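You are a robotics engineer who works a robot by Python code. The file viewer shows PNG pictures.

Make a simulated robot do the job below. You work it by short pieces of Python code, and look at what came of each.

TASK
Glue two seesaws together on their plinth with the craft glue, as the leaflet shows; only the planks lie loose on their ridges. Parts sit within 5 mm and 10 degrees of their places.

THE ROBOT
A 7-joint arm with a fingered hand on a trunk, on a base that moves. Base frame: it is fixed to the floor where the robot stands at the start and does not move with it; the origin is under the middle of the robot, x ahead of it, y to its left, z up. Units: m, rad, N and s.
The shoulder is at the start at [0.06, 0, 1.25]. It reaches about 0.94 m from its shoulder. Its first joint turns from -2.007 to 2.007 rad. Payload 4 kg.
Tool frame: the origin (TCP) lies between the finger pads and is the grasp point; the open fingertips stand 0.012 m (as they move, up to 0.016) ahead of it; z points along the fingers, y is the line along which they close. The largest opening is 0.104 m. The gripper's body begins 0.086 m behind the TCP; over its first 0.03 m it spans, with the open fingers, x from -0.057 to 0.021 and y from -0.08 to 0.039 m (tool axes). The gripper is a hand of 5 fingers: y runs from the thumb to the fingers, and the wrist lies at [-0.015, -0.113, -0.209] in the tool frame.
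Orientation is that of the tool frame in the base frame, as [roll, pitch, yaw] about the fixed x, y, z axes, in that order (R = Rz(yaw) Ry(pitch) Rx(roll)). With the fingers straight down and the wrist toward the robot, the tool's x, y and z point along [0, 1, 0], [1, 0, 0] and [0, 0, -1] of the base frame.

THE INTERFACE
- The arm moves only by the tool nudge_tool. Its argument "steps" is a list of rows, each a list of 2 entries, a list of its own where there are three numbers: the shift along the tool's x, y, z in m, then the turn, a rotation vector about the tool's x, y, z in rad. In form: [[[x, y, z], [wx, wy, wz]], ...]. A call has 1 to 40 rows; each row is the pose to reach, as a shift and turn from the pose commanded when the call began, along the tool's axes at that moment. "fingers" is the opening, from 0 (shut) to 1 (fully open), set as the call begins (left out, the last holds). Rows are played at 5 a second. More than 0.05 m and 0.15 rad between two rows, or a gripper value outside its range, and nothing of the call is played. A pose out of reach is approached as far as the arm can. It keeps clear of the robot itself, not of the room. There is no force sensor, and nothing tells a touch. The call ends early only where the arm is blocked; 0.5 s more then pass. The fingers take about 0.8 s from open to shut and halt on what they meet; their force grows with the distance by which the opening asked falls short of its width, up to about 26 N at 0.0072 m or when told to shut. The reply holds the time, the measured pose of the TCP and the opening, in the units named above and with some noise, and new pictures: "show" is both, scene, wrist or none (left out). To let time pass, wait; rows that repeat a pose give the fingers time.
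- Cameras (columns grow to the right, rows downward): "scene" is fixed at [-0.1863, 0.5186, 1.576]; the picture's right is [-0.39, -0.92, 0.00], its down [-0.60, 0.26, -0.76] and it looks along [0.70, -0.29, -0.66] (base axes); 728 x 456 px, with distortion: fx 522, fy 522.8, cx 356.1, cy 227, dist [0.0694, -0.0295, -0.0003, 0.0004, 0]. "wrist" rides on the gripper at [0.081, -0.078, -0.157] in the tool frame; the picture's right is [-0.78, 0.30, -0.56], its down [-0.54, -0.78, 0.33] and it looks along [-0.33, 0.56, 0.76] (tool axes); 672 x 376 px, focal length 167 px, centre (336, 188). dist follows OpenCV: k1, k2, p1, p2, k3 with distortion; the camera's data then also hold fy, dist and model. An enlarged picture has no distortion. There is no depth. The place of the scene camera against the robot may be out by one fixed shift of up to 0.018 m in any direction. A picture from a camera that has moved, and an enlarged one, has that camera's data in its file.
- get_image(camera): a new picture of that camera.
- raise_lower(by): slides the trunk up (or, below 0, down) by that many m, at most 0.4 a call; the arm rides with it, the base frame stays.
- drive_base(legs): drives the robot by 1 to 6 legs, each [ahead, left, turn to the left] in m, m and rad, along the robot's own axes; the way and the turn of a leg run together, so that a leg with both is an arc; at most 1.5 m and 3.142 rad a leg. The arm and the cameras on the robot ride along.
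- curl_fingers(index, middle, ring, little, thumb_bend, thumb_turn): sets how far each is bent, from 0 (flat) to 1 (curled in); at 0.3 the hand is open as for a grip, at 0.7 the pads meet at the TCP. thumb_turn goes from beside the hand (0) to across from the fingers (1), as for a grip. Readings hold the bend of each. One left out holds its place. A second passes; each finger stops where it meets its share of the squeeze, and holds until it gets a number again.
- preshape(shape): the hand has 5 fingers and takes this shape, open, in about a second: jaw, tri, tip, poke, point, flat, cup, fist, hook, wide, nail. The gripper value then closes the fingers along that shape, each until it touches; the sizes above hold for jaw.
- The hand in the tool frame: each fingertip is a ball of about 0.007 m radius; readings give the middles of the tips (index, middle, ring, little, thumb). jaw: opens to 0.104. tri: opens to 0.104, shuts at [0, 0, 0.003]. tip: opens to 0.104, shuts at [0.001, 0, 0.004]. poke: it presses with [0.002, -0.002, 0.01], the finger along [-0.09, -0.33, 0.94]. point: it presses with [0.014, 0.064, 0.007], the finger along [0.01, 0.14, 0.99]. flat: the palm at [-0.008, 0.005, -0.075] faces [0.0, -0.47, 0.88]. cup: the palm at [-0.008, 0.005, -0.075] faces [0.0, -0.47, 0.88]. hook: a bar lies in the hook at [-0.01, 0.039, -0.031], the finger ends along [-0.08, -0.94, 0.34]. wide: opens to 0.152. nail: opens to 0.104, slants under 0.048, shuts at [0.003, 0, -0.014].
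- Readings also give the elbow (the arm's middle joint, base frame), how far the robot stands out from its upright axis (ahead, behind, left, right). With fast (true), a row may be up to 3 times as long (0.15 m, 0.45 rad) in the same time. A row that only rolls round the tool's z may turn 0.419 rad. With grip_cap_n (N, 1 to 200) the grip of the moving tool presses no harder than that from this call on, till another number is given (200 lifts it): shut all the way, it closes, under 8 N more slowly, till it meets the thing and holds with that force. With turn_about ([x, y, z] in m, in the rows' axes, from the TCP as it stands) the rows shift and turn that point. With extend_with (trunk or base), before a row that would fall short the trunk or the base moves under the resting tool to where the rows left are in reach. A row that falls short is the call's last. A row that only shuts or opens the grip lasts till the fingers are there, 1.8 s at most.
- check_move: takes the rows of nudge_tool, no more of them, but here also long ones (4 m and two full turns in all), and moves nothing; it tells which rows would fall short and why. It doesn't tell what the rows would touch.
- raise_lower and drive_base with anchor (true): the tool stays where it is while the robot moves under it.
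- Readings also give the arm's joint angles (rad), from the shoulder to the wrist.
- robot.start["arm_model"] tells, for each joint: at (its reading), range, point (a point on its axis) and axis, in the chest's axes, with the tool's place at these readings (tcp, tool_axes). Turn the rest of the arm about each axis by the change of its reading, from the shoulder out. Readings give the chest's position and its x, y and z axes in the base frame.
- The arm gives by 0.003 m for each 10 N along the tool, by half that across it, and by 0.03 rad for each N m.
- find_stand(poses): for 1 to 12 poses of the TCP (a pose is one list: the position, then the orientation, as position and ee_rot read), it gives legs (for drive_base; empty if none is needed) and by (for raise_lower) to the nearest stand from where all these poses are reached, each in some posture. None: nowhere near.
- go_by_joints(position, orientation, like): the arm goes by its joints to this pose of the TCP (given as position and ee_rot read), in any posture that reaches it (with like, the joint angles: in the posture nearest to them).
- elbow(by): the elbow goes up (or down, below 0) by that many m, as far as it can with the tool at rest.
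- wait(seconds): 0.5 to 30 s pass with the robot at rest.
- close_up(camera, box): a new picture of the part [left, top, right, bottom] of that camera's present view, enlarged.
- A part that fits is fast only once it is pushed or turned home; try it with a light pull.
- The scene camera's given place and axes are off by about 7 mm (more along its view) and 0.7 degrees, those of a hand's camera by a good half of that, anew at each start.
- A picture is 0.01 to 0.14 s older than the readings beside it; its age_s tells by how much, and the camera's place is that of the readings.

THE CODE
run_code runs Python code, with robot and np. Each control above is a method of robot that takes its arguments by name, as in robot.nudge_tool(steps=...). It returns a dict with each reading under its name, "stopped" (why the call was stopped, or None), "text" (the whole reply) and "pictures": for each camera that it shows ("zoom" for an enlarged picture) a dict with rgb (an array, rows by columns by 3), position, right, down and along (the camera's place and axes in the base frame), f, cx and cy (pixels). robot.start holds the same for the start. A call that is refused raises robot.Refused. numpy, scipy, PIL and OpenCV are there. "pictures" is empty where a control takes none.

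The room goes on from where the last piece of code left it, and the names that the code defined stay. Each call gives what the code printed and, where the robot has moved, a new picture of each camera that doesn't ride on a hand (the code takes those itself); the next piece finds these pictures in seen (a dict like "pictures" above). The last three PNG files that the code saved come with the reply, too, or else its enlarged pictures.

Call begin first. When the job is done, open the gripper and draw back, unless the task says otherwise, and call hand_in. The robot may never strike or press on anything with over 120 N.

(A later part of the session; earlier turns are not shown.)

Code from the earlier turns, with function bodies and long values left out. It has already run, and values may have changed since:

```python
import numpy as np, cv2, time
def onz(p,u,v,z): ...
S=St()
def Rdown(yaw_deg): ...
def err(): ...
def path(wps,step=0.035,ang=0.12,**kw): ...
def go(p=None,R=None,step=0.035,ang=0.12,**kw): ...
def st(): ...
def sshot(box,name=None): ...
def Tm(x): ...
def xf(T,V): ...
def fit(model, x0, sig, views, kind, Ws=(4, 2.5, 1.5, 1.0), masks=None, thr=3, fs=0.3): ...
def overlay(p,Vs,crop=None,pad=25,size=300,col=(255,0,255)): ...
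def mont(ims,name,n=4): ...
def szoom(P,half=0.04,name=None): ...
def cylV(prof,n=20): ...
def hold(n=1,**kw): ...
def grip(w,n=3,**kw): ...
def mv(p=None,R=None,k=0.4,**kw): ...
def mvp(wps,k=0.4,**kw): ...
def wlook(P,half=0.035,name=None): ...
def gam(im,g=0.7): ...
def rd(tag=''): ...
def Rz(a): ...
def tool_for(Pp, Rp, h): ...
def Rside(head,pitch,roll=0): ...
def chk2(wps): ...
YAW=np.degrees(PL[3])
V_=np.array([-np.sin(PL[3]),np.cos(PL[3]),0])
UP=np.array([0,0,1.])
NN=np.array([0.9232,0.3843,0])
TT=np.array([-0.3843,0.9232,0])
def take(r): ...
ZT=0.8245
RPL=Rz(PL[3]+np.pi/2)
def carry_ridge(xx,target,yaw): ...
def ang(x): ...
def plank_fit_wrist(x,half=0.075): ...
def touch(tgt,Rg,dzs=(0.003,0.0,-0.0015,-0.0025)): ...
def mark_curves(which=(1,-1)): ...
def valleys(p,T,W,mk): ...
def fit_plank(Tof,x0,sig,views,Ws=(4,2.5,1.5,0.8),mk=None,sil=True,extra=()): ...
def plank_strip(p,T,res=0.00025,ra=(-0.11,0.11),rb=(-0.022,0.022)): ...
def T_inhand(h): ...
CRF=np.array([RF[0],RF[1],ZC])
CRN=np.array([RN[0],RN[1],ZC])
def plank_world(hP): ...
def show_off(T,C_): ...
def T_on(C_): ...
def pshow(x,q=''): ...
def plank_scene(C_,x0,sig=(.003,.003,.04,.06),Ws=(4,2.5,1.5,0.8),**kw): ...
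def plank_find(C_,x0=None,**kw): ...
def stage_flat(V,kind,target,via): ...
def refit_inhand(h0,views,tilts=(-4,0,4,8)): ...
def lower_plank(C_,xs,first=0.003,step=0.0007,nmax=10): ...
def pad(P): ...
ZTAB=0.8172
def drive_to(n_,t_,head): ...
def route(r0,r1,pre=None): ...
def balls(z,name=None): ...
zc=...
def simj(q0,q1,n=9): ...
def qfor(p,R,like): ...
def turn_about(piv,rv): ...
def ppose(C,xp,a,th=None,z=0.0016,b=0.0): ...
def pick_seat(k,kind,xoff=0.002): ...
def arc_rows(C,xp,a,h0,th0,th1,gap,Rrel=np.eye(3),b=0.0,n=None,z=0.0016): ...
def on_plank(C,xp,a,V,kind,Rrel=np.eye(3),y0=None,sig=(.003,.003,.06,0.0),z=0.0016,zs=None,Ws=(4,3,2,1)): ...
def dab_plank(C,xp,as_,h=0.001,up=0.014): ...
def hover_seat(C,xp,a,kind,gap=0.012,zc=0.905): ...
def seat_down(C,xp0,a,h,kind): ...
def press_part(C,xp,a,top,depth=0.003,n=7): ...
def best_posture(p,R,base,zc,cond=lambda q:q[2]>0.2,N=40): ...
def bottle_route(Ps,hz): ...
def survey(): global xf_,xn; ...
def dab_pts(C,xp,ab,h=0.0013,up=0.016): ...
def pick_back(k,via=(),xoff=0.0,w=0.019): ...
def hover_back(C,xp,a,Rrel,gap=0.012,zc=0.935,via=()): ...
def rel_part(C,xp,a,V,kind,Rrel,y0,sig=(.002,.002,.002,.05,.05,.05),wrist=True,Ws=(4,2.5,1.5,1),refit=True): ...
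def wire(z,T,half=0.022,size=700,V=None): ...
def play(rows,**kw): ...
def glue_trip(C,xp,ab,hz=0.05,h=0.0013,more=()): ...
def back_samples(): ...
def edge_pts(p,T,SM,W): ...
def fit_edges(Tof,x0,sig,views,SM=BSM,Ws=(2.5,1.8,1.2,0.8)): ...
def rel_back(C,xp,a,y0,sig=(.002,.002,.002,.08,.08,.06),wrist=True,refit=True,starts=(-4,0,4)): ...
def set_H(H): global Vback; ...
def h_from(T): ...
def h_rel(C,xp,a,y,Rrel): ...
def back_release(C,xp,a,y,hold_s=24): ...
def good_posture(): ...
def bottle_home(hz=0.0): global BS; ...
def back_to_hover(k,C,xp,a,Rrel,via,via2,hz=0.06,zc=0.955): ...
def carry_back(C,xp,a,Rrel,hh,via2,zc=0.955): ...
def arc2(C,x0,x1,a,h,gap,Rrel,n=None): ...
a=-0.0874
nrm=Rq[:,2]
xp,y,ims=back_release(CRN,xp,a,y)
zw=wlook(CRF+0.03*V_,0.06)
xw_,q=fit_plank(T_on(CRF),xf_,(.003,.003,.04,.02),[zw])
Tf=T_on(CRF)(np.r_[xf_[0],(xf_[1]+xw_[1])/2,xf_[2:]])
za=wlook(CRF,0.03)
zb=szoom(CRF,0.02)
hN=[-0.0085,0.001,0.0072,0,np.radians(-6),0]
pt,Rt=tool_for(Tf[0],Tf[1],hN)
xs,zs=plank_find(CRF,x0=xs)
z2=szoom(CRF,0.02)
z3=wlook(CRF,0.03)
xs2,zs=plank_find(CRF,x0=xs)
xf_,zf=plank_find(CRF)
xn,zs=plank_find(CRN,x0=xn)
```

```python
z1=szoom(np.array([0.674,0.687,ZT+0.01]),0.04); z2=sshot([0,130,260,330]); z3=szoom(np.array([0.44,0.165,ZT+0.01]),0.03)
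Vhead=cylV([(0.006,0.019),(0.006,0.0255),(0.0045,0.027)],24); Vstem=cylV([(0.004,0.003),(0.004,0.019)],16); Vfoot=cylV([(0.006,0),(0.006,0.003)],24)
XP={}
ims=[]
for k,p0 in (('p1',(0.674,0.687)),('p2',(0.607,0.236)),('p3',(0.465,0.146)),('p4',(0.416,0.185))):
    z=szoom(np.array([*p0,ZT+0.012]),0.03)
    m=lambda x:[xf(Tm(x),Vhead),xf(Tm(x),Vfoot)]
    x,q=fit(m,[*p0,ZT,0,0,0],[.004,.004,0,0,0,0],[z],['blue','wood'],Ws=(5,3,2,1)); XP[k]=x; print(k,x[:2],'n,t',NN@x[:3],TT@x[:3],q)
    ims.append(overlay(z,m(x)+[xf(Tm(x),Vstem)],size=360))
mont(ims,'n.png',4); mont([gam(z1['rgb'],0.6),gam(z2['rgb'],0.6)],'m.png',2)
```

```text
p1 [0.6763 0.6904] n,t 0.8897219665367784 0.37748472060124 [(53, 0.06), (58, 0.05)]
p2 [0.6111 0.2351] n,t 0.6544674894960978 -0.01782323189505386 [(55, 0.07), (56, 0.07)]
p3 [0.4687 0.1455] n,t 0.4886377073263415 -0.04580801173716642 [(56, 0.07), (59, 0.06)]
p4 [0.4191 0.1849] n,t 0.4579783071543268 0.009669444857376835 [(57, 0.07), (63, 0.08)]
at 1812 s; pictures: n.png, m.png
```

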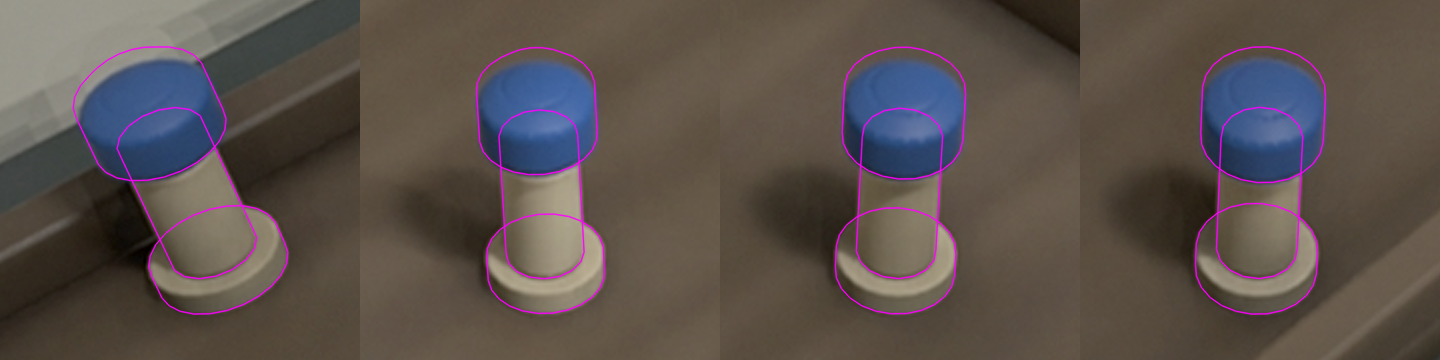

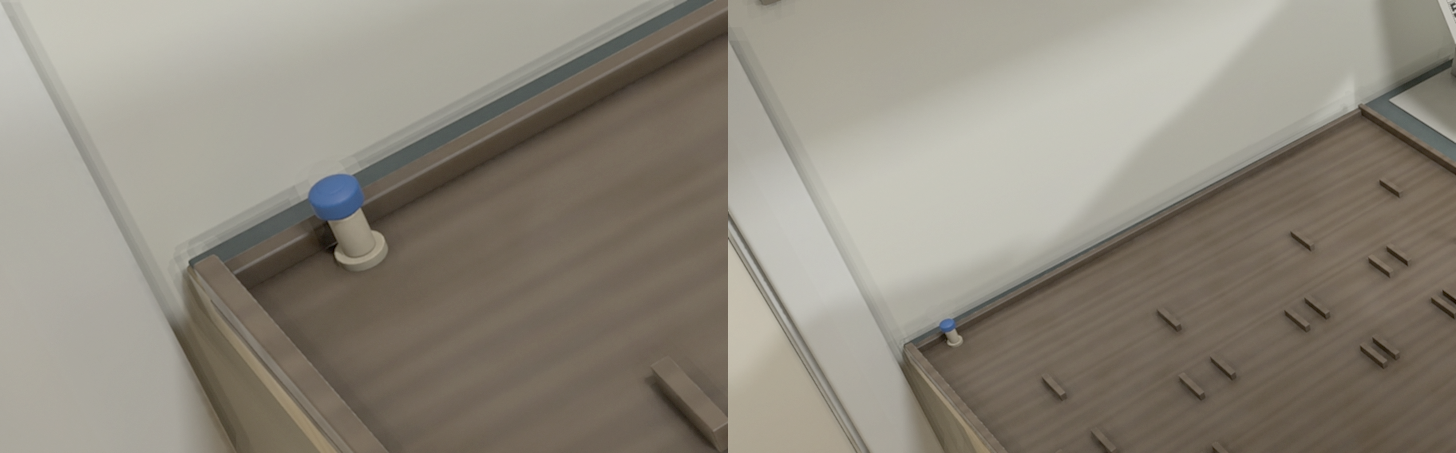

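```python
nt=lambda P:np.round([NN@P,TT@P,P[2]],4)
for uv in ((191,263),(420,146),(680,8)): print('table back edge',nt(onz(z1,*uv,ZTAB)))
for uv in ((215,256),(450,152)): print('rim outer top',nt(onz(z1,*uv,ZT+0.01)))
for uv in ((256,288),(500,168)): print('rim inner foot',nt(onz(z1,*uv,ZT)))
def onn(z,u,v,n):
    A=onz(z,u,v,0.8); C=z['position']; d=A-C; return C+d*((n-NN@C)/(NN@d))
for n_ in (0.92,0.90):
    print(n_,[nt(onn(z1,*uv,n_)) for uv in ((8,5),(100,175),(180,330))])
# peg model refinement
z=szoom(XP['p4'][:3]+[0,0,0.012],0.03)
def pegm(x):
    T=Tm([x[0],x[1],ZT,0,0,0]); return [xf(T,cylV([(x[2],x[3]),(x[2],x[4]),(x[2]*0.8,x[4]+0.6*x[5]),(x[2]*0.4,x[4]+x[5])],24)),xf(T,cylV([(x[6],0),(x[6],x[7])],24))]
x,q=fit(pegm,[*XP['p4'][:2],0.006,0.019,0.0238,0.002,0.006,0.0025],[.002,.002,.0005,.002,.002,.001,.0005,.0005],[z],['blue','wood'],Ws=(2,1.5,1)); print((x*1000).round(1),q)
mont([overlay(z,pegm(x),size=400)],'m.png')
```

```text
table back edge [0.9275 0.4083 0.8172]
table back edge [0.9254 0.3467 0.8172]
table back edge [0.9249 0.2707 0.8172]
rim outer top [0.905  0.4061 0.8345]
rim outer top [0.8972 0.3467 0.8345]
rim inner foot [0.8981 0.402  0.8245]
rim inner foot [0.8935 0.3378 0.8245]
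0.92 [array([0.92  , 0.4193, 0.9219]), array([0.92  , 0.4187, 0.8628]), array([0.92  , 0.4188, 0.8053])]
0.9 [array([0.9   , 0.422 , 0.9366]), array([0.9   , 0.4214, 0.8789]), array([0.9   , 0.4216, 0.8226])]
[420.7 184.1   6.   16.9  21.8   2.    5.7   2.2] [(80, 0.04), (70, 0.14)]
at 1812 s; pictures: m.png
```

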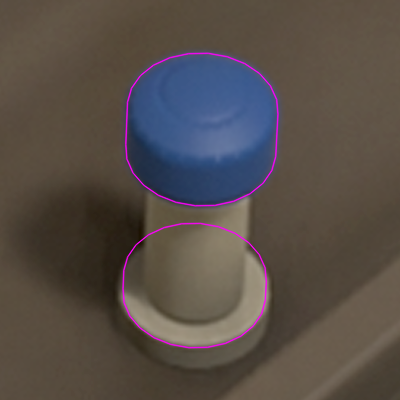

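```python
Vhead=cylV([(0.006,0.019),(0.006,0.0239),(0.0048,0.0251),(0.0024,0.0259)],24)
pegM=lambda x:[xf(Tm(x),Vhead),xf(Tm(x),Vfoot)]
good_posture(); mv([0.50,-0.1,1.03],Rdown(0),step=0.045); S.r=robot.preshape(shape='tip')
take(robot.raise_lower(by=-0.05,anchor=True))
drive_to(0.088,0.17,30); st()
RP1=Rside(47.5,45,0); GP1=XP['p1'][:3]+[0,0,0.0215]-RP1[:,2]*0.0035
w=[(np.array([0.52,0.35,1.0]),Rside(40,65,-45)),(GP1-RP1[:,2]*0.12,RP1),(GP1-RP1[:,2]*0.04,RP1),(GP1,RP1),(GP1+UP*0.02,RP1),(GP1+UP*0.06-0.1*NN,RP1),(np.array([0.585,0.10,0.92]),Rside(22.5,45,0)),(np.array([0.585,0.10,0.84]),Rside(22.5,45,0))]
print(chk2(w))
```

```text
q [ 1.32  0.99  1.05  1.68 -1.05  0.43  0.12]
flip, lowest z 0.9894485188436494
t 1815.4 p [0.5609, -0.2497, 1.0299] w 0.034 err mm [0. 0. 0.] deg [0. 0. 0.] 
  q [0.438, 0.693, -0.244, 1.679, -1.908, -0.52, 1.536] elbow [0.2654, -0.0902, 1.4856] trunk [-0.794, 0.196] base [-0.0, -0.0008, 0.011]
base n,t 0.08689636 0.16789737000000002 30.424058921446715
t 1822.2 p [0.5006, 0.3527, 1.0293] w 0.1037 err mm [0. 0. 0.] deg [0. 0. 0.] 
  q [0.168, 0.326, -0.208, 2.079, -2.002, -0.288, 1.768] elbow [0.1753, 0.2621, 1.4952] trunk [-0.744, 0.246] base [0.0157, 0.1884, 0.531]
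every row is in reach
at 1822 s; pictures: scene
```

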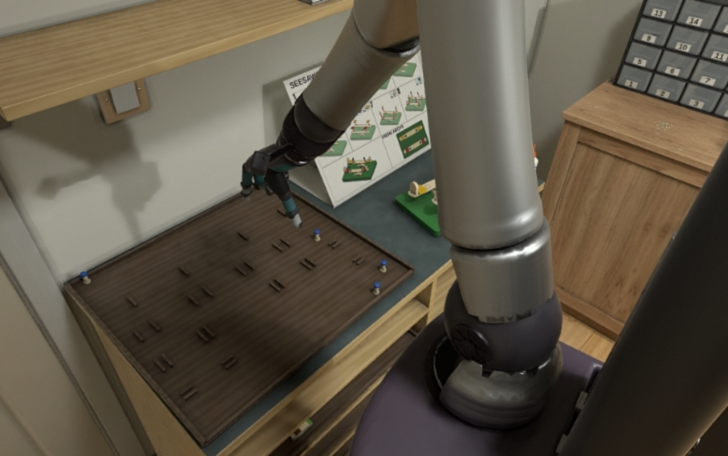

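```python
mvp([w[0],w[1]],step=0.045,ang=0.14,fingers=0.026/0.104); st()
mv(GP1-RP1[:,2]*0.04,RP1,step=0.02); mv(); st()
zw=wlook(XP['p1'][:3]+[0,0,0.013],0.035); zs=szoom(XP['p1'][:3]+[0,0,0.02],0.06)
xw,q=fit(pegM,XP['p1'],[.004,.004,0.002,0,0,0],[zw],['blue','wood'],Ws=(6,4,3,2,1)); print(xw[:3],(xw-XP['p1'])[:3]*1000,q)
xw2,q=fit(pegM,xw,[.004,.004,0.003,0,0,0],[zw,zs],['blue','wood'],Ws=(4,3,2,1)); print(xw2[:3],(xw2-XP['p1'])[:3]*1000,q)
mont([gam(zw['rgb'],0.6),gam(zs['rgb'],0.6),np.hstack([overlay(zw,pegM(xw)),overlay(zs,pegM(xw2))])],'m.png',2)
```

```text
t 1826.0 p [0.619, 0.6295, 0.9337] w 0.028 err mm [1.  2.1 0.2] deg [ 0.03  0.06 -0.01] 
  q [-0.595, 1.087, -0.499, 1.47, 1.672, -0.335, 0.251] elbow [0.2031, 0.4997, 1.3248] trunk [-0.744, 0.246] base [0.0157, 0.1884, 0.529]
t 1827.6 p [0.6551, 0.6669, 0.875] w 0.028 err mm [-0.2 -0.3 -0.7] deg [ 0.04  0.03 -0.05] 
  q [-0.475, 1.281, -0.372, 1.171, 1.789, -0.421, 0.084] elbow [0.2465, 0.5057, 1.2616] trunk [-0.744, 0.246] base [0.0157, 0.1884, 0.529]
[0.6744 0.6894 0.8243] [-1.9079 -0.9938 -0.2107] [(80, 0.07), (38, 0.1)]
[0.6743 0.6894 0.8245] [-2.0041 -1.0126 -0.0093] [(80, 0.07), (38, 0.09), (9, 0.4)]
at 1828 s; pictures: scene, m.png
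```

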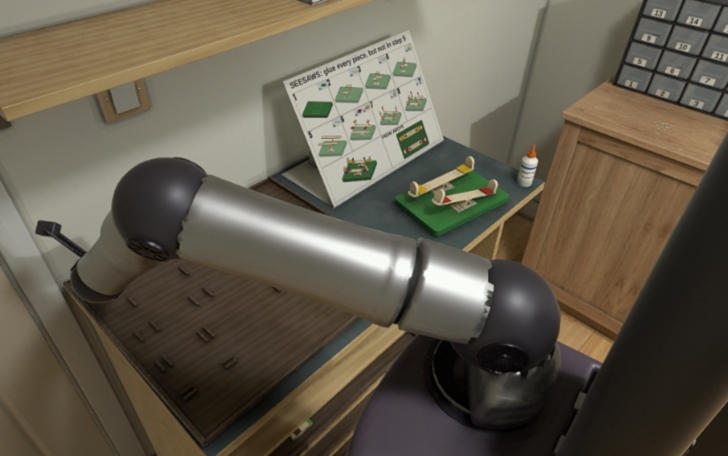

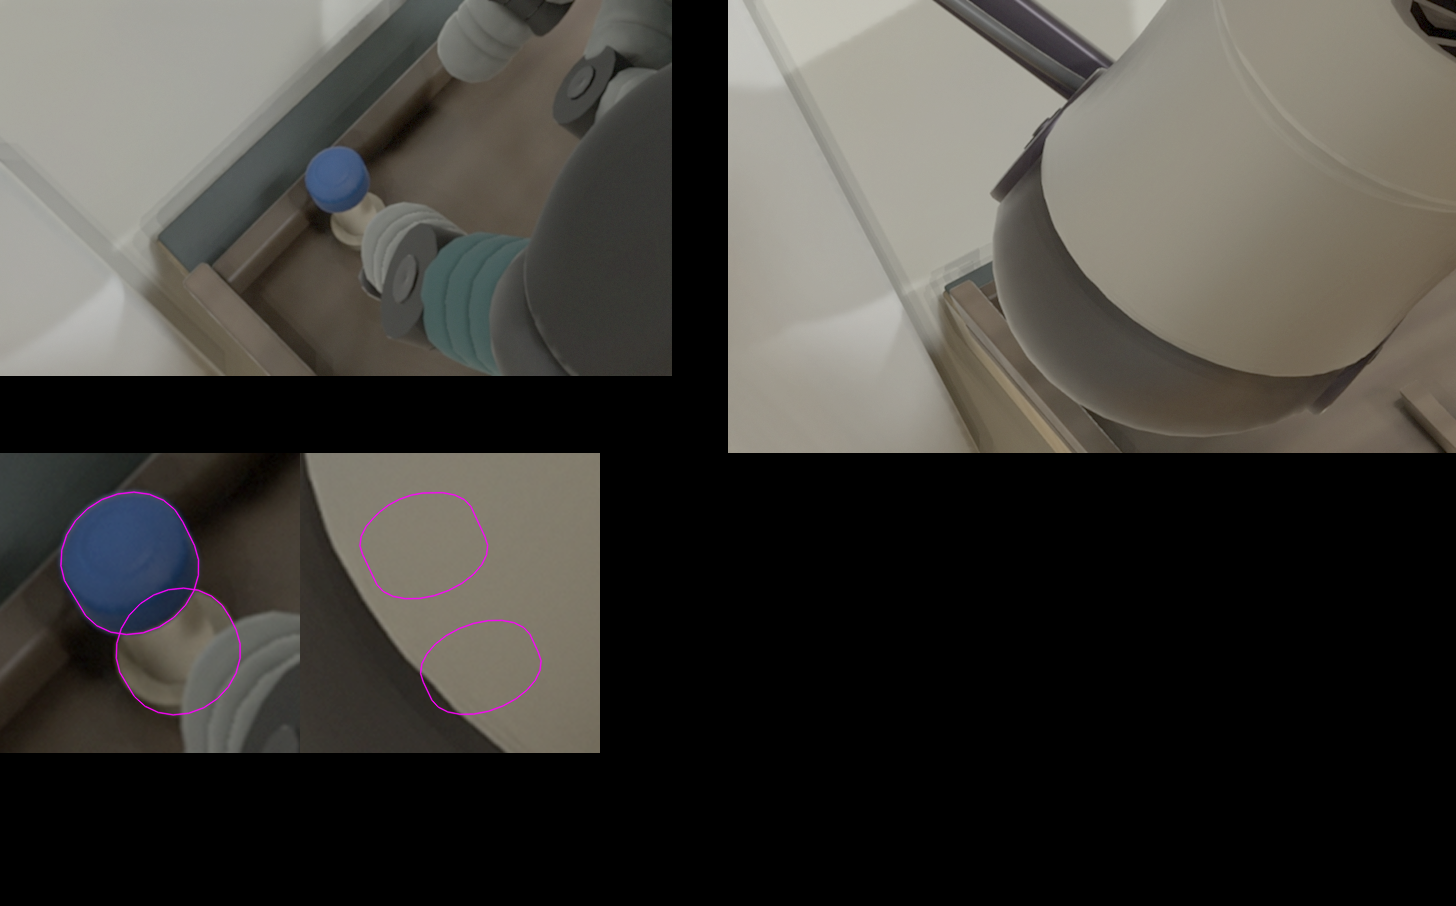

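```python
p1=0.7*xw[:3]+0.3*XP['p1'][:3]; p1[2]=ZT
GP1=p1+[0,0,0.0213]-RP1@np.array([0.0005,0,0.0035])
mv(GP1-RP1[:,2]*0.015,RP1,step=0.012); zwa=wlook(p1+[0,0,0.013],0.03)
xa,q=fit(pegM,[*p1,0,0,0],[.003,.003,0.001,0,0,0],[zwa],['blue','wood'],Ws=(3,2,1)); print((xa[:3]-p1)*1000,q)
go(GP1,RP1,step=0.006); hold(1); rd(); zw=wlook(p1+[0,0,0.018],0.03)
xb,q=fit(lambda x:pegM(x)[:1],[*p1,0,0,0],[.003,.003,0.001,0,0,0],[zw],'blue',Ws=(3,2,1)); print((xb[:3]-p1)*1000,q)
print('head in tool',(S.R.T@(xb[:3]+[0,0,0.0213]-S.p)*1000).round(1))
mont([gam(zwa['rgb'],0.6),balls(zw)],'m.png',2)
```

```text
[-0.8678 -0.8447 -0.0142] [(80, 0.05), (38, 0.08)]
 t 1829.9 cmdz 0.8479 err [ 0.5 -0.7  1.3] [-0.   0.1 -0.1] w 0.028 idx [-0.6 20.2  3.7] th [ -0.3 -21.5   3.3]
[-1.4624  0.0791 -0.319 ] [(80, 0.06)]
head in tool [-0.4 -1.1  3.1]
at 1830 s; pictures: scene, m.png
```

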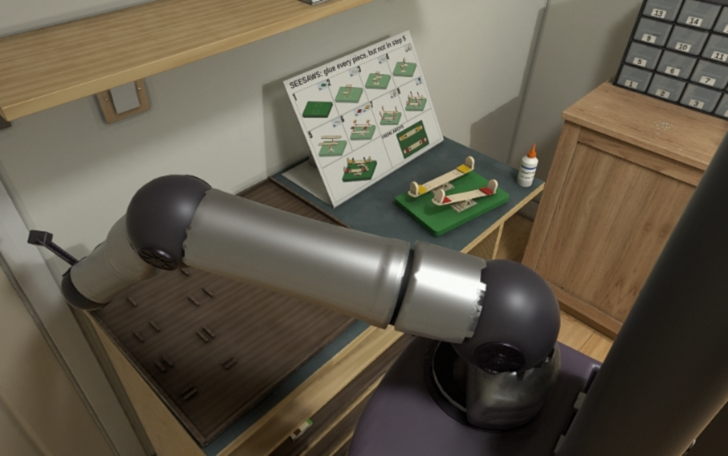

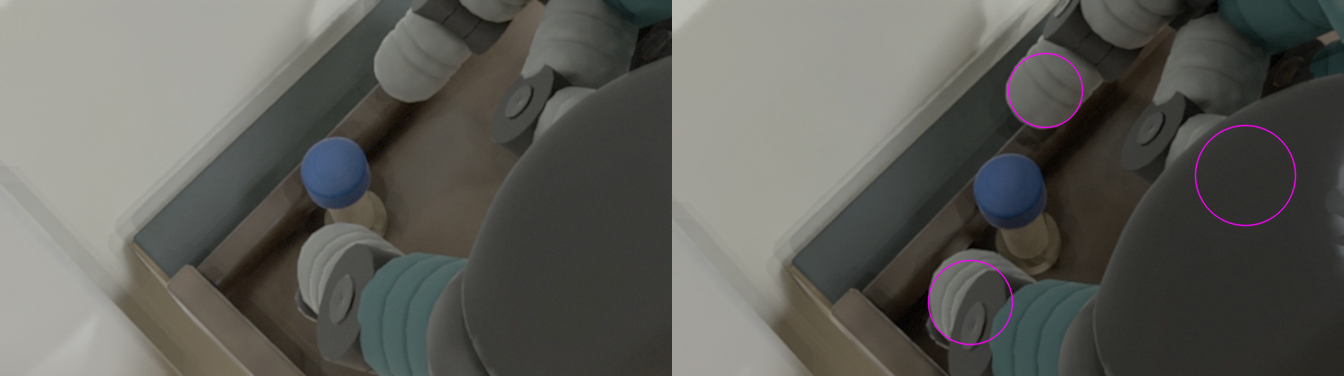

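```python
grip(0.017,2,grip_cap_n=3); za=wlook(p1+[0,0,0.018],0.03); ia=balls(za)
hold(3,fingers=0.0,grip_cap_n=3); rd('shut'); zb=wlook(p1+[0,0,0.018],0.03); ib=balls(zb)
assert S.r['gripper_width']>0.006
go(S.p+UP*0.015,step=0.005); rd('up'); zc=wlook(S.p-UP*0.005,0.03)
mont([ia,ib,balls(zc)],'m.png',2)
```

```text
shut t 1832.5 cmdz 0.8479 err [ 0.5 -0.7  1.3] [-0.   0.1 -0.1] w 0.0048 idx [ 1.5 11.6  4.3] th [  1.  -10.5   3.1]
Traceback (most recent call last):
  File "code258", line 3, in <module>
    assert S.r['gripper_width']>0.006
           ^^^^^^^^^^^^^^^^^^^^^^^^^^
AssertionError
at 1833 s; pictures: scene, 2332_zoom.png, 2334_zoom.png
```

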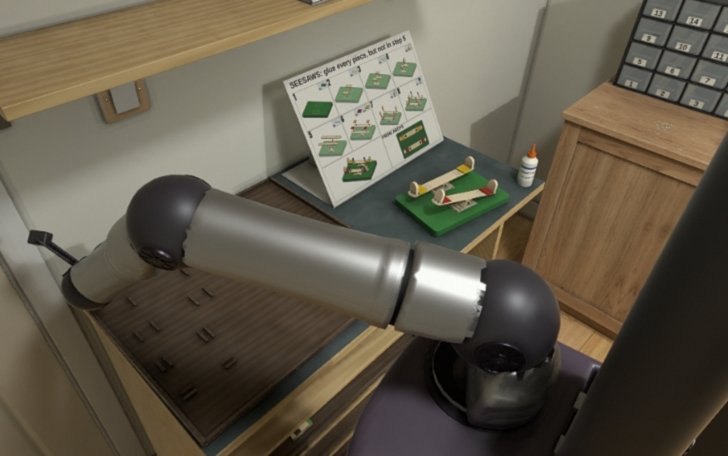

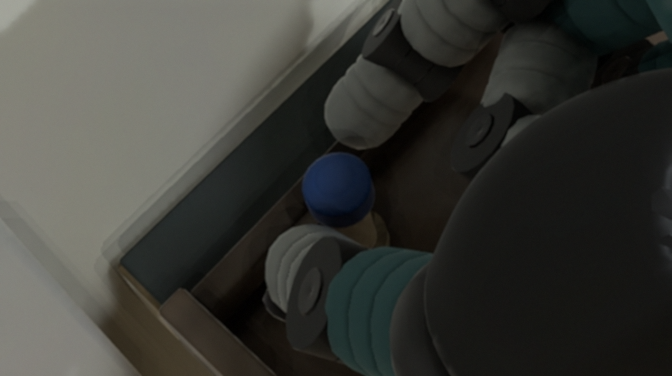

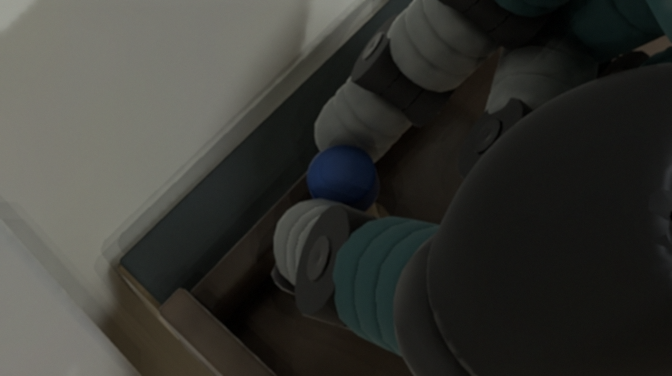

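```python
go(S.p+UP*0.016,step=0.005); rd('up'); zc=wlook(S.p-UP*0.005,0.03); ic=balls(zc)
mv(S.p+UP*0.02-NN*0.04,step=0.012); rd(); zd=wlook(S.p-UP*0.005,0.03)
mont([ic,balls(zd)],'m.png',2)
```

```text
up t 1833.7 cmdz 0.8639 err [ 0.1 -1.8  0.4] [ 0.1  0.2 -0. ] w 0.0046 idx [ 1.5 11.6  4.3] th [  1.  -10.5   3.1]
 t 1835.0 cmdz 0.8840 err [ 0.3 -0.9  0.1] [ 0.1  0.1 -0. ] w 0.0046 idx [ 1.5 11.6  4.3] th [  1.  -10.5   3.1]
at 1835 s; pictures: scene, m.png
```

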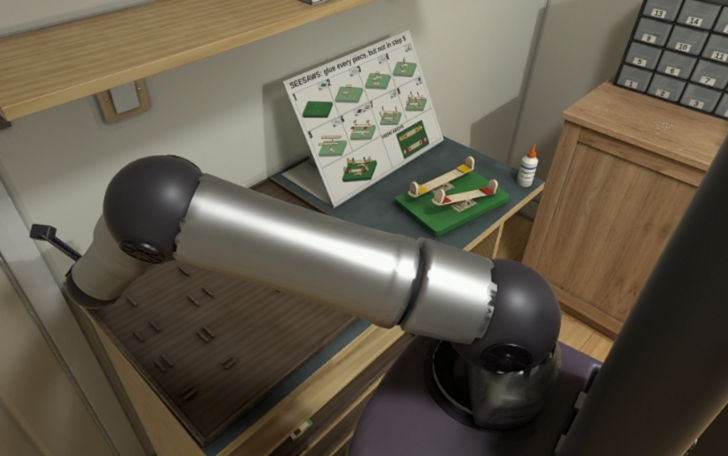

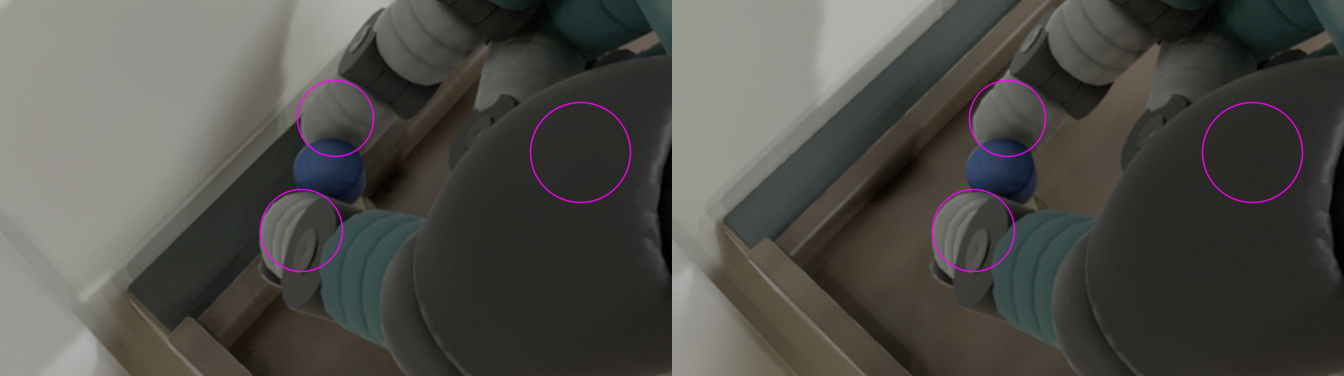

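```python
SP=np.array([0.598,0.105,ZTAB]); off=RP1@np.array([0.001,0,0.0035])
w=[(np.array([0.60,0.58,0.905]),RP1),(np.array([0.58,0.22,0.905]),RP1),(SP+UP*0.075-off,RP1),(SP+UP*0.032-off,RP1,0.012)]
t=chk2(w+[(SP+UP*0.02-off,RP1)]); print(t); assert t.startswith('every')
mvp(w,step=0.03); mv(); rd(); st()
c=S.p+off-UP*0.0213
zw=wlook(c+UP*0.013,0.03); zs=szoom(c+UP*0.013,0.03)
xh,q=fit(pegM,[*c,0,0,0],[.003,.003,.003,.15,.15,0],[zw,zs],['blue','orange'],Ws=(5,3,2,1)); print((xh[:3]-c)*1000,np.degrees(xh[3:5]),q)
mont([overlay(zw,pegM(xh),size=400),overlay(zs,pegM(xh),size=400),gam(zs['rgb'])],'m.png',2)
```

```text
every row is in reach
 t 1841.4 cmdz 0.8515 err [ 0.4 -0.2  0.3] [-0.   0.   0.1] w 0.0046 idx [ 1.5 11.6  4.3] th [  1.  -10.5   3.1]
t 1841.4 p [0.5971, 0.1019, 0.8518] w 0.0046 err mm [ 0.4 -0.2  0.3] deg [-0.01  0.    0.06] 
  q [0.599, 1.143, -0.421, 1.88, -0.522, -0.977, 1.525] elbow [0.3818, 0.1998, 1.3131] trunk [-0.744, 0.246] base [0.0157, 0.1884, 0.529]
[-0.4967 -1.4546  0.0927] [ 1.0165 -0.6254] [(60, 0.09), (12, 0.52), (23, 0.15), (31, 0.06)]
at 1841 s; pictures: scene, m.png
```

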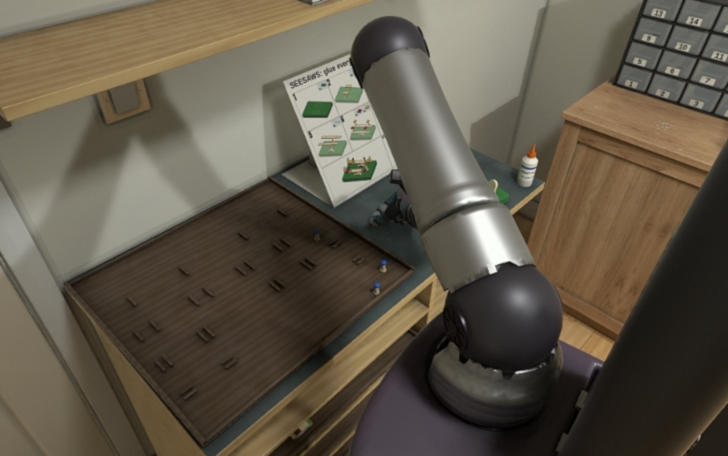

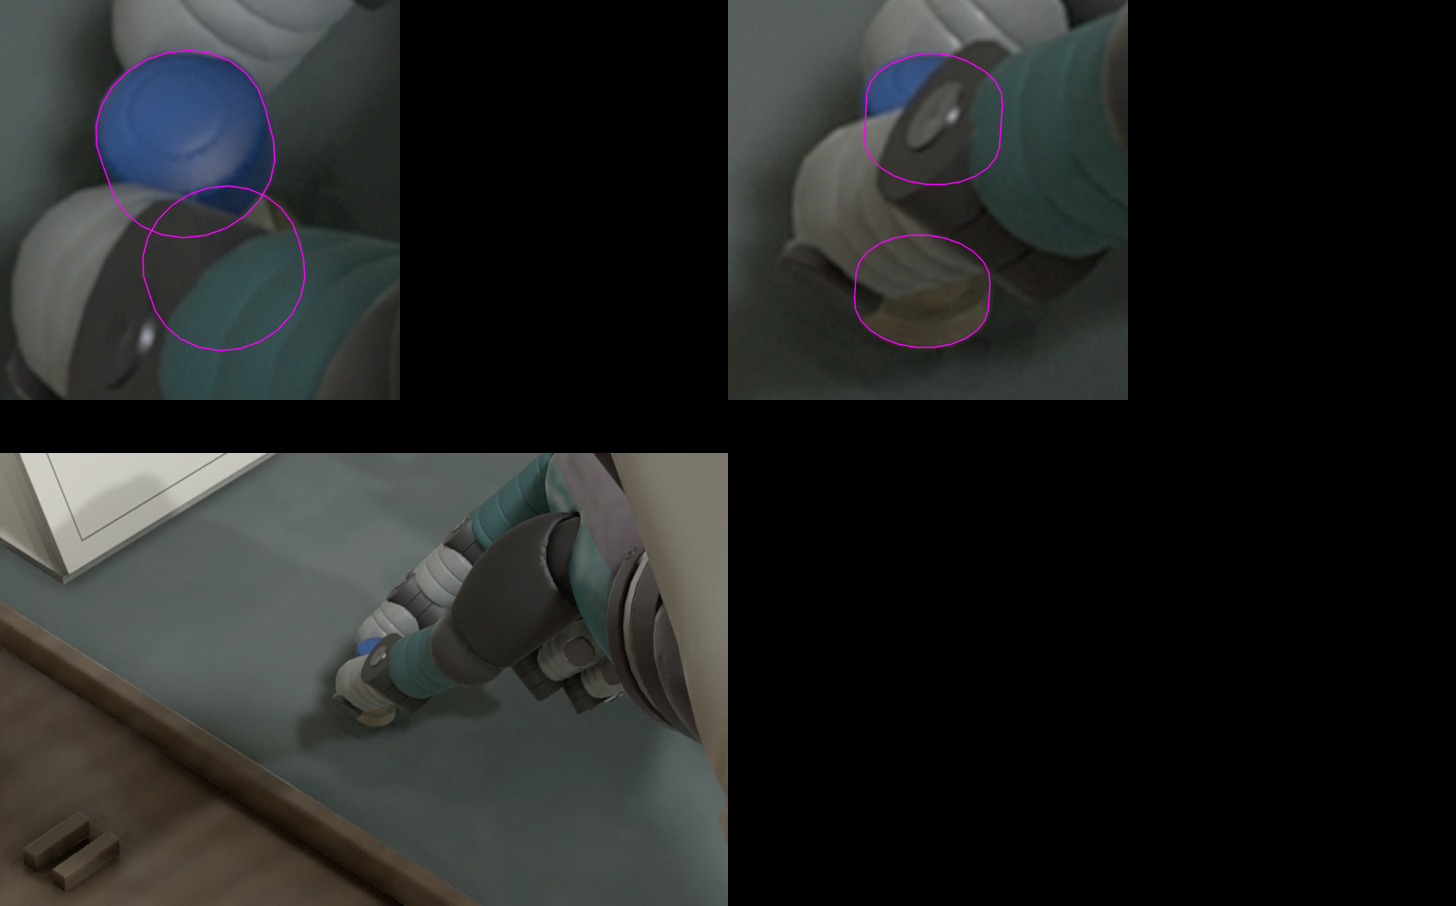

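```python
def foot_h(c0):
    z=szoom(c0+UP*0.013,0.03); x,q=fit(lambda x:pegM(x)[1:],[*c0,0,0,0],[0.0003,0.0003,.003,0,0,0],[z],'orange',Ws=(3,2,1),thr=2); return x[2],q
c0=xh[:3].copy(); go(S.p-UP*0.008,step=0.004); hold(1); c0[2]-=0.008
zp,q=foot_h(c0); print(zp-ZTAB,q)
for i in range(5):
    go(S.p-UP*0.0012); hold(1); c0[2]=zp-0.0006; z2,q=foot_h(c0); print('foot %.1f'%((z2-ZTAB)*1000),q,err()[0].round(1))
    stop=(zp-z2<0.0004 and z2-ZTAB<0.002) or err()[0][2]>2; zp=z2
    if stop: break
grip(0.018,2); grip(0.028,2); rd()
zw=wlook(c0+UP*0.013,0.03); zs=szoom(c0+UP*0.013,0.03)
mont([gam(zw['rgb']),gam(zs['rgb'])],'m.png',2)
```

```text
0.004224775944738135 [(21, 0.08)]
Traceback (most recent call last):
  File "code261", line 6, in <module>
    go(S.p-UP*0.0012); hold(1); c0[2]=zp-0.0006; z2,q=foot_h(c0); print('foot %.1f'%((z2-ZTAB)*1000),q,err()[0].round(1))
                                                      ~~~~~~^^^^
  File "code261", line 2, in foot_h
    z=szoom(c0+UP*0.013,0.03); x,q=fit(lambda x:pegM(x)[1:],[*c0,0,0,0],[0.0003,0.0003,.003,0,0,0],[z],'orange',Ws=(3,2,1),thr=2); return x[2],q
                                   ~~~^^^^^^^^^^^^^^^^^^^^^^^^^^^^^^^^^^^^^^^^^^^^^^^^^^^^^^^^^^^^^^^^^^^^^^^^^^^^^^^^^^^^^^^^^^^
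  File "code23", line 52, in fit
    so=least_squares(res,(x-x0)[fr]/sig[fr],diff_step=None); x[fr]=x0[fr]+so.x*sig[fr]
  File "code23", line 50, in res
    d=np.concatenate([sdist(p,Vs[k],pts)*m for p,k,pts,m in E])/(fs*max(1,Wm/1.5))
      ~~~~~~~~~~~~~~^^^^^^^^^^^^^^^^^^^^^^^^^^^^^^^^^^^^^^^^^^^
ValueError: need at least one array to concatenate
at 1843 s; pictures: scene, 2349_zoom.png, 2352_zoom.png
```

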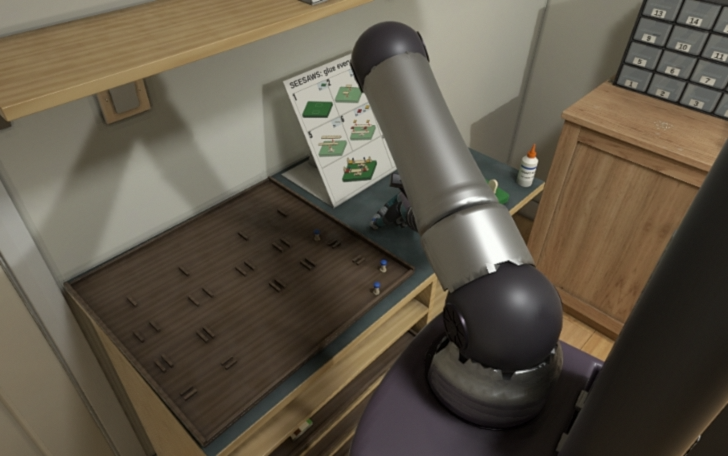

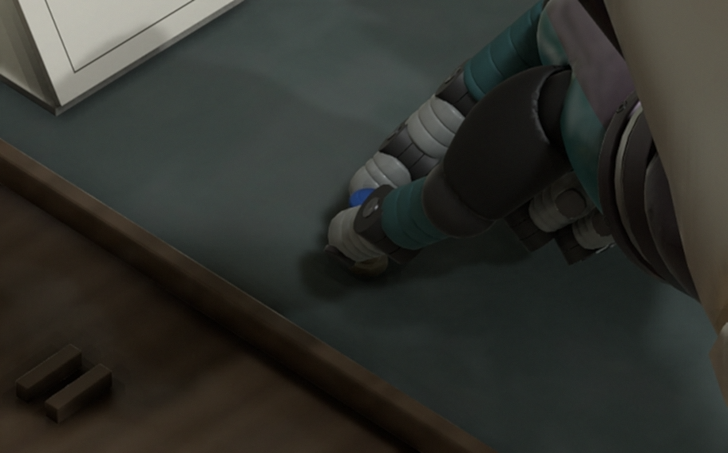

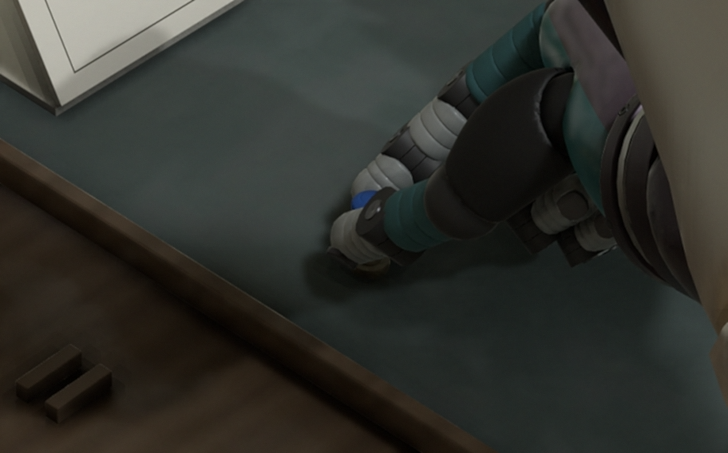

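```python
go(S.p-UP*0.0021,step=0.0011); hold(1); rd(); c0[2]=ZTAB
za=wlook(c0+UP*0.013,0.03)
grip(0.016,2); zb=wlook(c0+UP*0.013,0.03); grip(0.028,2); rd()
zw=wlook(c0+UP*0.013,0.03); zs=szoom(c0+UP*0.013,0.03)
mont([gam(za['rgb'],0.55),gam(zb['rgb'],0.55),gam(zw['rgb'],0.55),gam(zs['rgb'],0.55)],'m.png',2)
```

```text
t 1844.2 cmdz 0.8402 err [ 0.9 -1.   1.9] [-0.1 -0.1  0.1] w 0.0048 idx [ 1.5 11.6  4.3] th [  1.  -10.5   3.1]
 t 1846.6 cmdz 0.8402 err [ 0.4 -0.6  0.9] [-0.   0.   0.1] w 0.0285 idx [ 0.3 19.7  4.2] th [ -0.2 -20.8   1.6]
at 1847 s; pictures: scene, m.png
```

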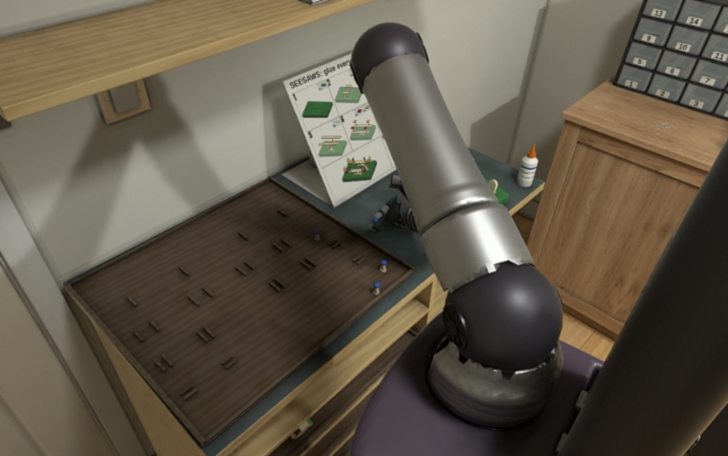

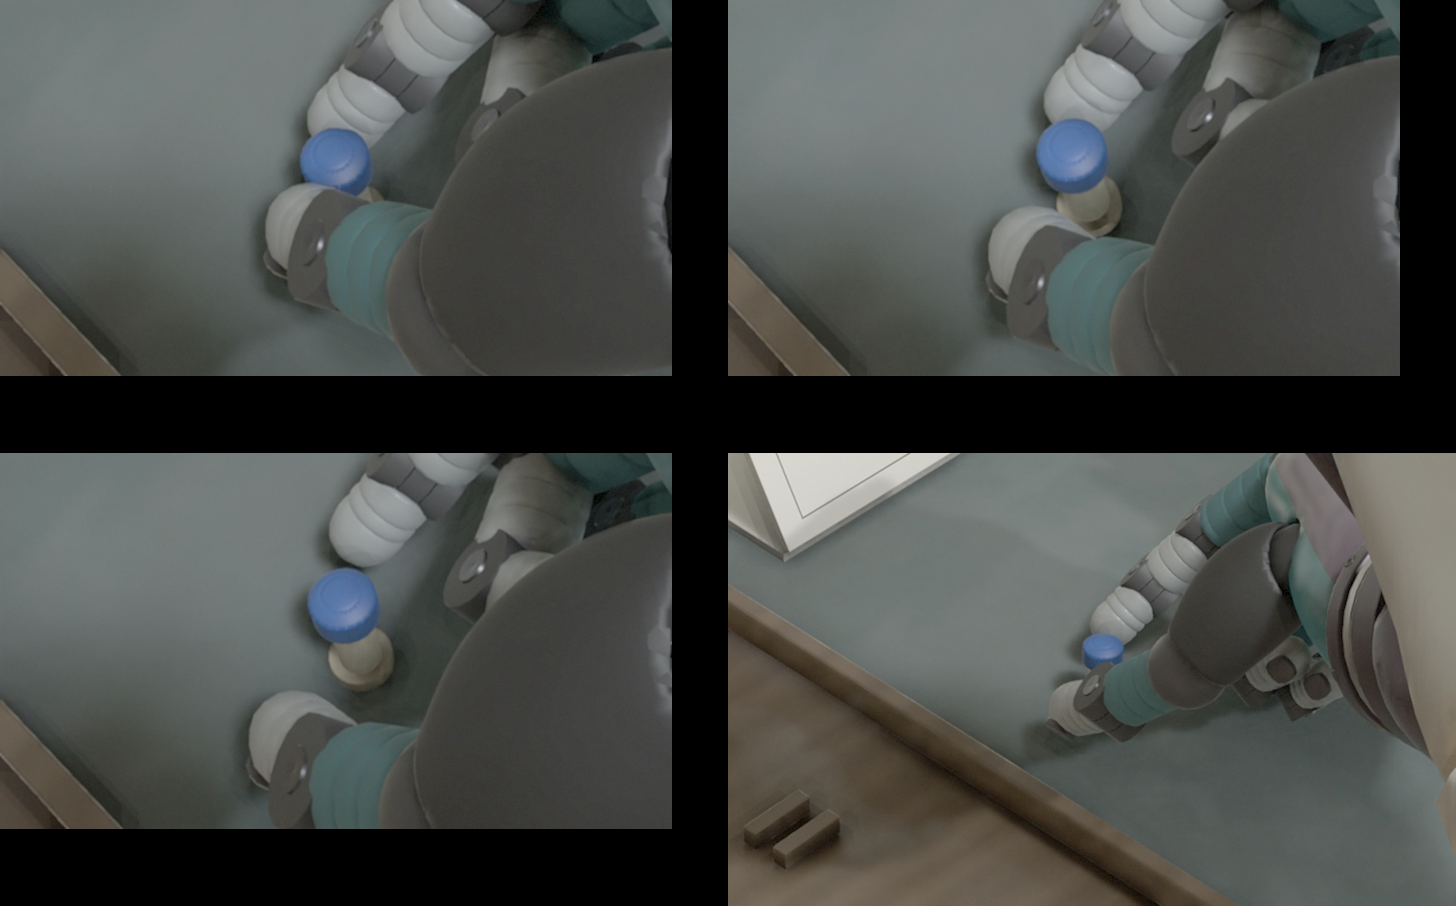

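```python
mvp([(S.p+UP*0.015-RP1[:,2]*0.01,S.R,0.008),(S.p+UP*0.07-RP1[:,2]*0.03,S.R,0.025),(np.array([0.52,0.25,1.03]),Rside(35,70,-60)),(np.array([0.50,0.33,1.03]),Rdown(30))],step=0.045,ang=0.14); st()
b=S.r['robot x, y, heading']; d=Rz(0)@np.array([-b[0],-b[1],0])
r=robot.drive_base(legs=[[0,0,float(-b[2])],[float(d[0]),float(d[1]),0]]); take(r); st()
take(robot.raise_lower(by=0.05,anchor=True)); good_posture(); S.r=robot.preshape(shape='tri')
HP=0.0213+0.0037
def peg_tcp(x,Rg_): return np.array(x[:3])+UP*HP-Rg_@np.array([0.0003,-0.0012,0])
def hover_peg(k,yaw,via=(),w=0.026):
    Rg_=Rdown(yaw); x=XP[k]; tgt=peg_tcp(x,Rg_)
    mvp(list(via)+[(tgt+UP*0.06,Rg_),(tgt+UP*0.022,Rg_,0.03)],step=0.048,ang=0.145,fingers=w/0.104); mv()
    zw=wlook(x[:3]+UP*0.013,0.03)
    xx,q=fit(pegM,x,[.004,.004,0,0,0,0],[zw],['blue','orange'],Ws=(5,3,2,1),thr=2); print(k,xx[:3],((xx-x)[:2]*1000).round(1),q)
    return xx,overlay(zw,pegM(xx))
XP['p1']=np.array([*c0[:2],ZTAB,0,0,0])
xx,im=hover_peg('p1',YAW,via=[(np.array([0.58,0.0,1.0]),Rdown(YAW))]); XP['p1']=xx; st()
go(peg_tcp(xx,Rdown(YAW)),step=0.008); rd(); zw=wlook(S.p,0.03); zs=szoom(S.p,0.03)
mont([balls(zw),balls(zs),im],'m.png',2)
```

```text
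t 1851.3 p [0.5, 0.3308, 1.029] w 0.0286 err mm [ 0.   0.5 -0.6] deg [-0.13 -0.05  0.16] 
  q [-0.073, 0.358, -0.562, 2.093, -1.801, -0.435, 1.562] elbow [0.1721, 0.2908, 1.4932] trunk [-0.744, 0.246] base [0.0157, 0.1884, 0.529]
t 1854.5 p [0.4882, -0.122, 1.0294] w 0.0286 err mm [0. 0. 0.] deg [0. 0. 0.] 
  q [-0.075, 0.358, -0.562, 2.093, -1.803, -0.435, 1.564] elbow [0.1815, 0.0126, 1.4921] trunk [-0.745, 0.245] base [0.0018, 0.0073, -0.004]
q [ 0.2   0.76 -0.55  1.68 -1.72 -0.67  1.48]
p1 [0.6019 0.0984 0.8172] [ 3.6 -4.6] [(80, 0.07), (74, 0.19)]
t 1861.8 p [0.601, 0.104, 0.8648] w 0.0256 err mm [0.5 0.4 0.2] deg [ 0.   -0.03 -0.09] 
  q [-0.499, 1.091, -0.438, 1.724, -0.705, -0.387, 0.979] elbow [0.3334, 0.1487, 1.3766] trunk [-0.795, 0.195] base [-0.001, 0.0044, -0.003]
 t 1862.9 cmdz 0.8422 err [ 0.4  1.  -0.4] [ 0.  -0.  -0.1] w 0.0256 idx [ 9.1 19.6  4.7] th [  0.3 -20.7   3. ]
at 1863 s; pictures: scene, m.png
```

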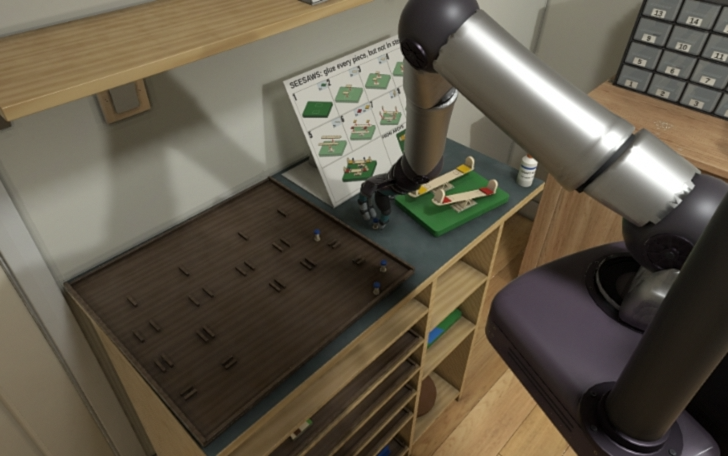

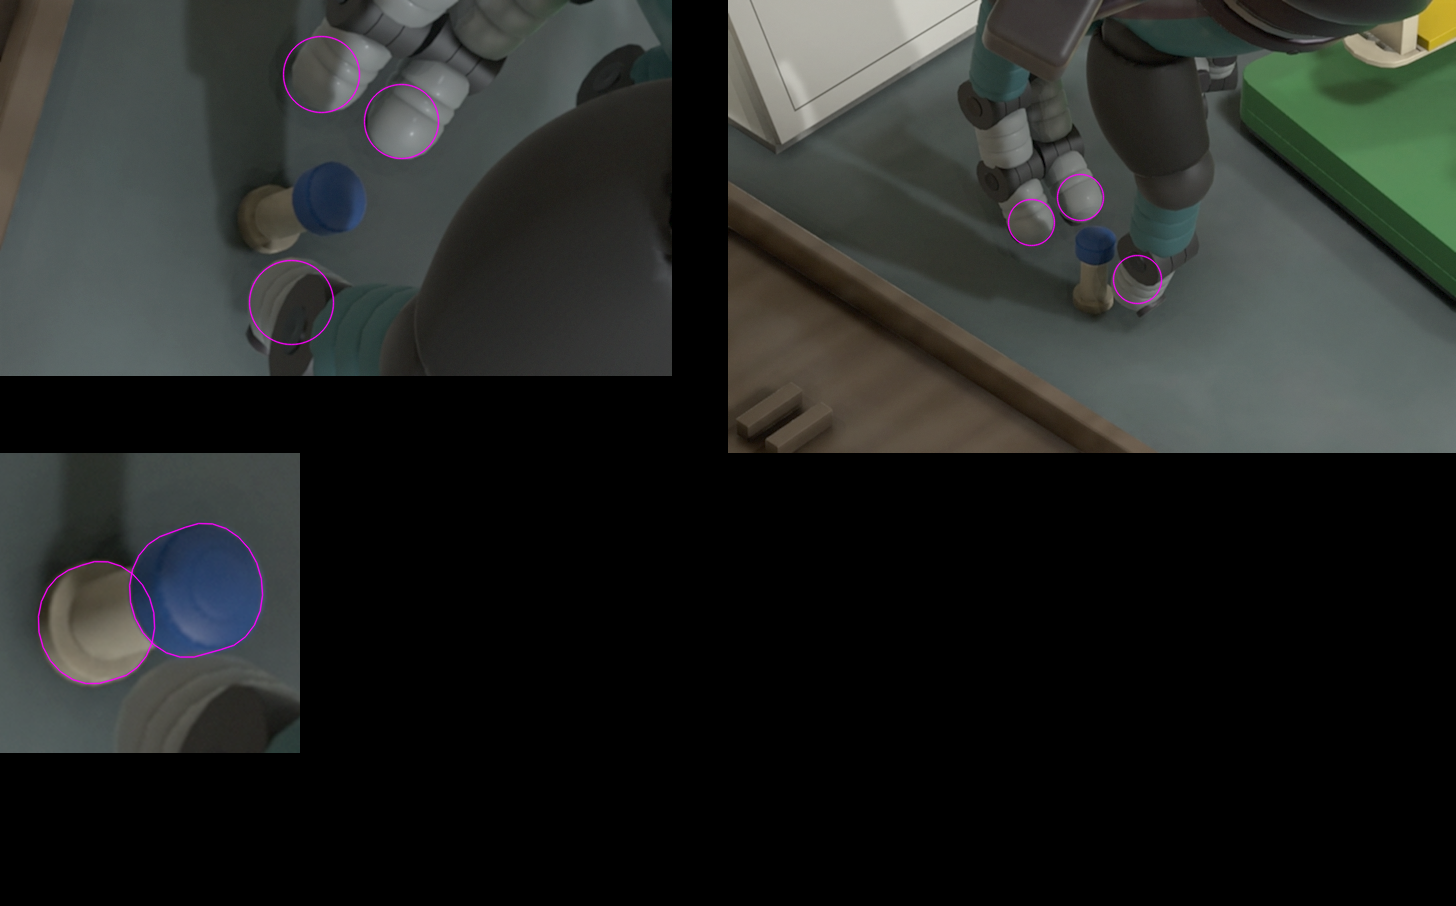

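```python
def peg_tcp(x,Rg_): return np.array(x[:3])+UP*HP-Rg_@np.array([0.0003,0.0005,0])
go(peg_tcp(xx,Rdown(YAW))); hold(3,fingers=0.0,grip_cap_n=4); rd('shut'); pP=S.p.copy()
go(S.p+UP*0.012,step=0.006); rd('up')
def peg_inhand(h0=(0,0,-HP,0,0,0),scene=True):
    m=lambda h:[xf(T_inhand(h),Vhead),xf(T_inhand(h),Vfoot)]; c=T_inhand(np.array(h0,float))[0]+UP*0.012
    views=[wlook(c,0.03)]+([szoom(c,0.03)] if scene else [])
    h,q=fit(m,h0,[.003,.003,.002,.1,.1,0],views,['blue','orange'],Ws=(5,3,2,1),thr=2); print('peg in hand',(h[:3]*1000).round(1),np.degrees(h[3:5]).round(1),q)
    return h,[overlay(v,m(h),size=400) for v in views]
h,ims=peg_inhand(); mont(ims,'m.png',2)
```

```text
shut t 1865.4 cmdz 0.8422 err [-0.3  0.7 -2.5] [ 0.  -0.  -0.1] w 0.0002 idx [9.8 6.3 4.1] th [-0.1 -6.3  2.9]
up t 1866.4 cmdz 0.8542 err [-1.3 -0.3 -0.3] [ 0.  -0.  -0.1] w 0.0002 idx [9.8 6.3 4.1] th [-0.1 -6.3  2.9]
peg in hand [  2.5  -1.4 -25. ] [-0.4  0.8] [(14, 0.04), (17, 0.15)]
at 1866 s; pictures: scene, m.png
```

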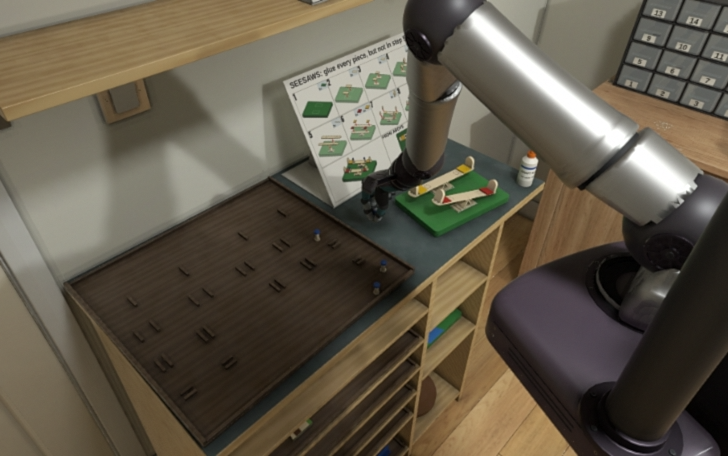

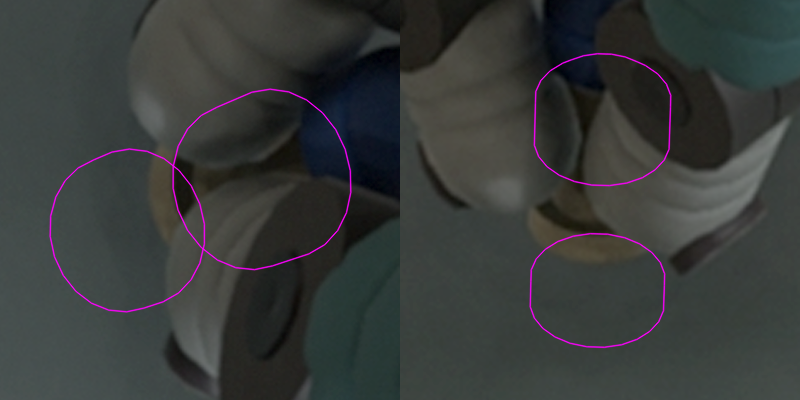

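```python
import inspect
h,ims=peg_inhand((0,0,-0.0155,0,0,0))
mont(ims,'a.png') if False else None
```

```text
peg in hand [ -1.9  -6.4 -21.2] [ 2.7 -5.3] [(41, 0.21), (19, 0.06), (25, 0.24), (26, 0.3)]
at 1866 s; pictures: 2381_zoom.png, 2382_zoom.png
```

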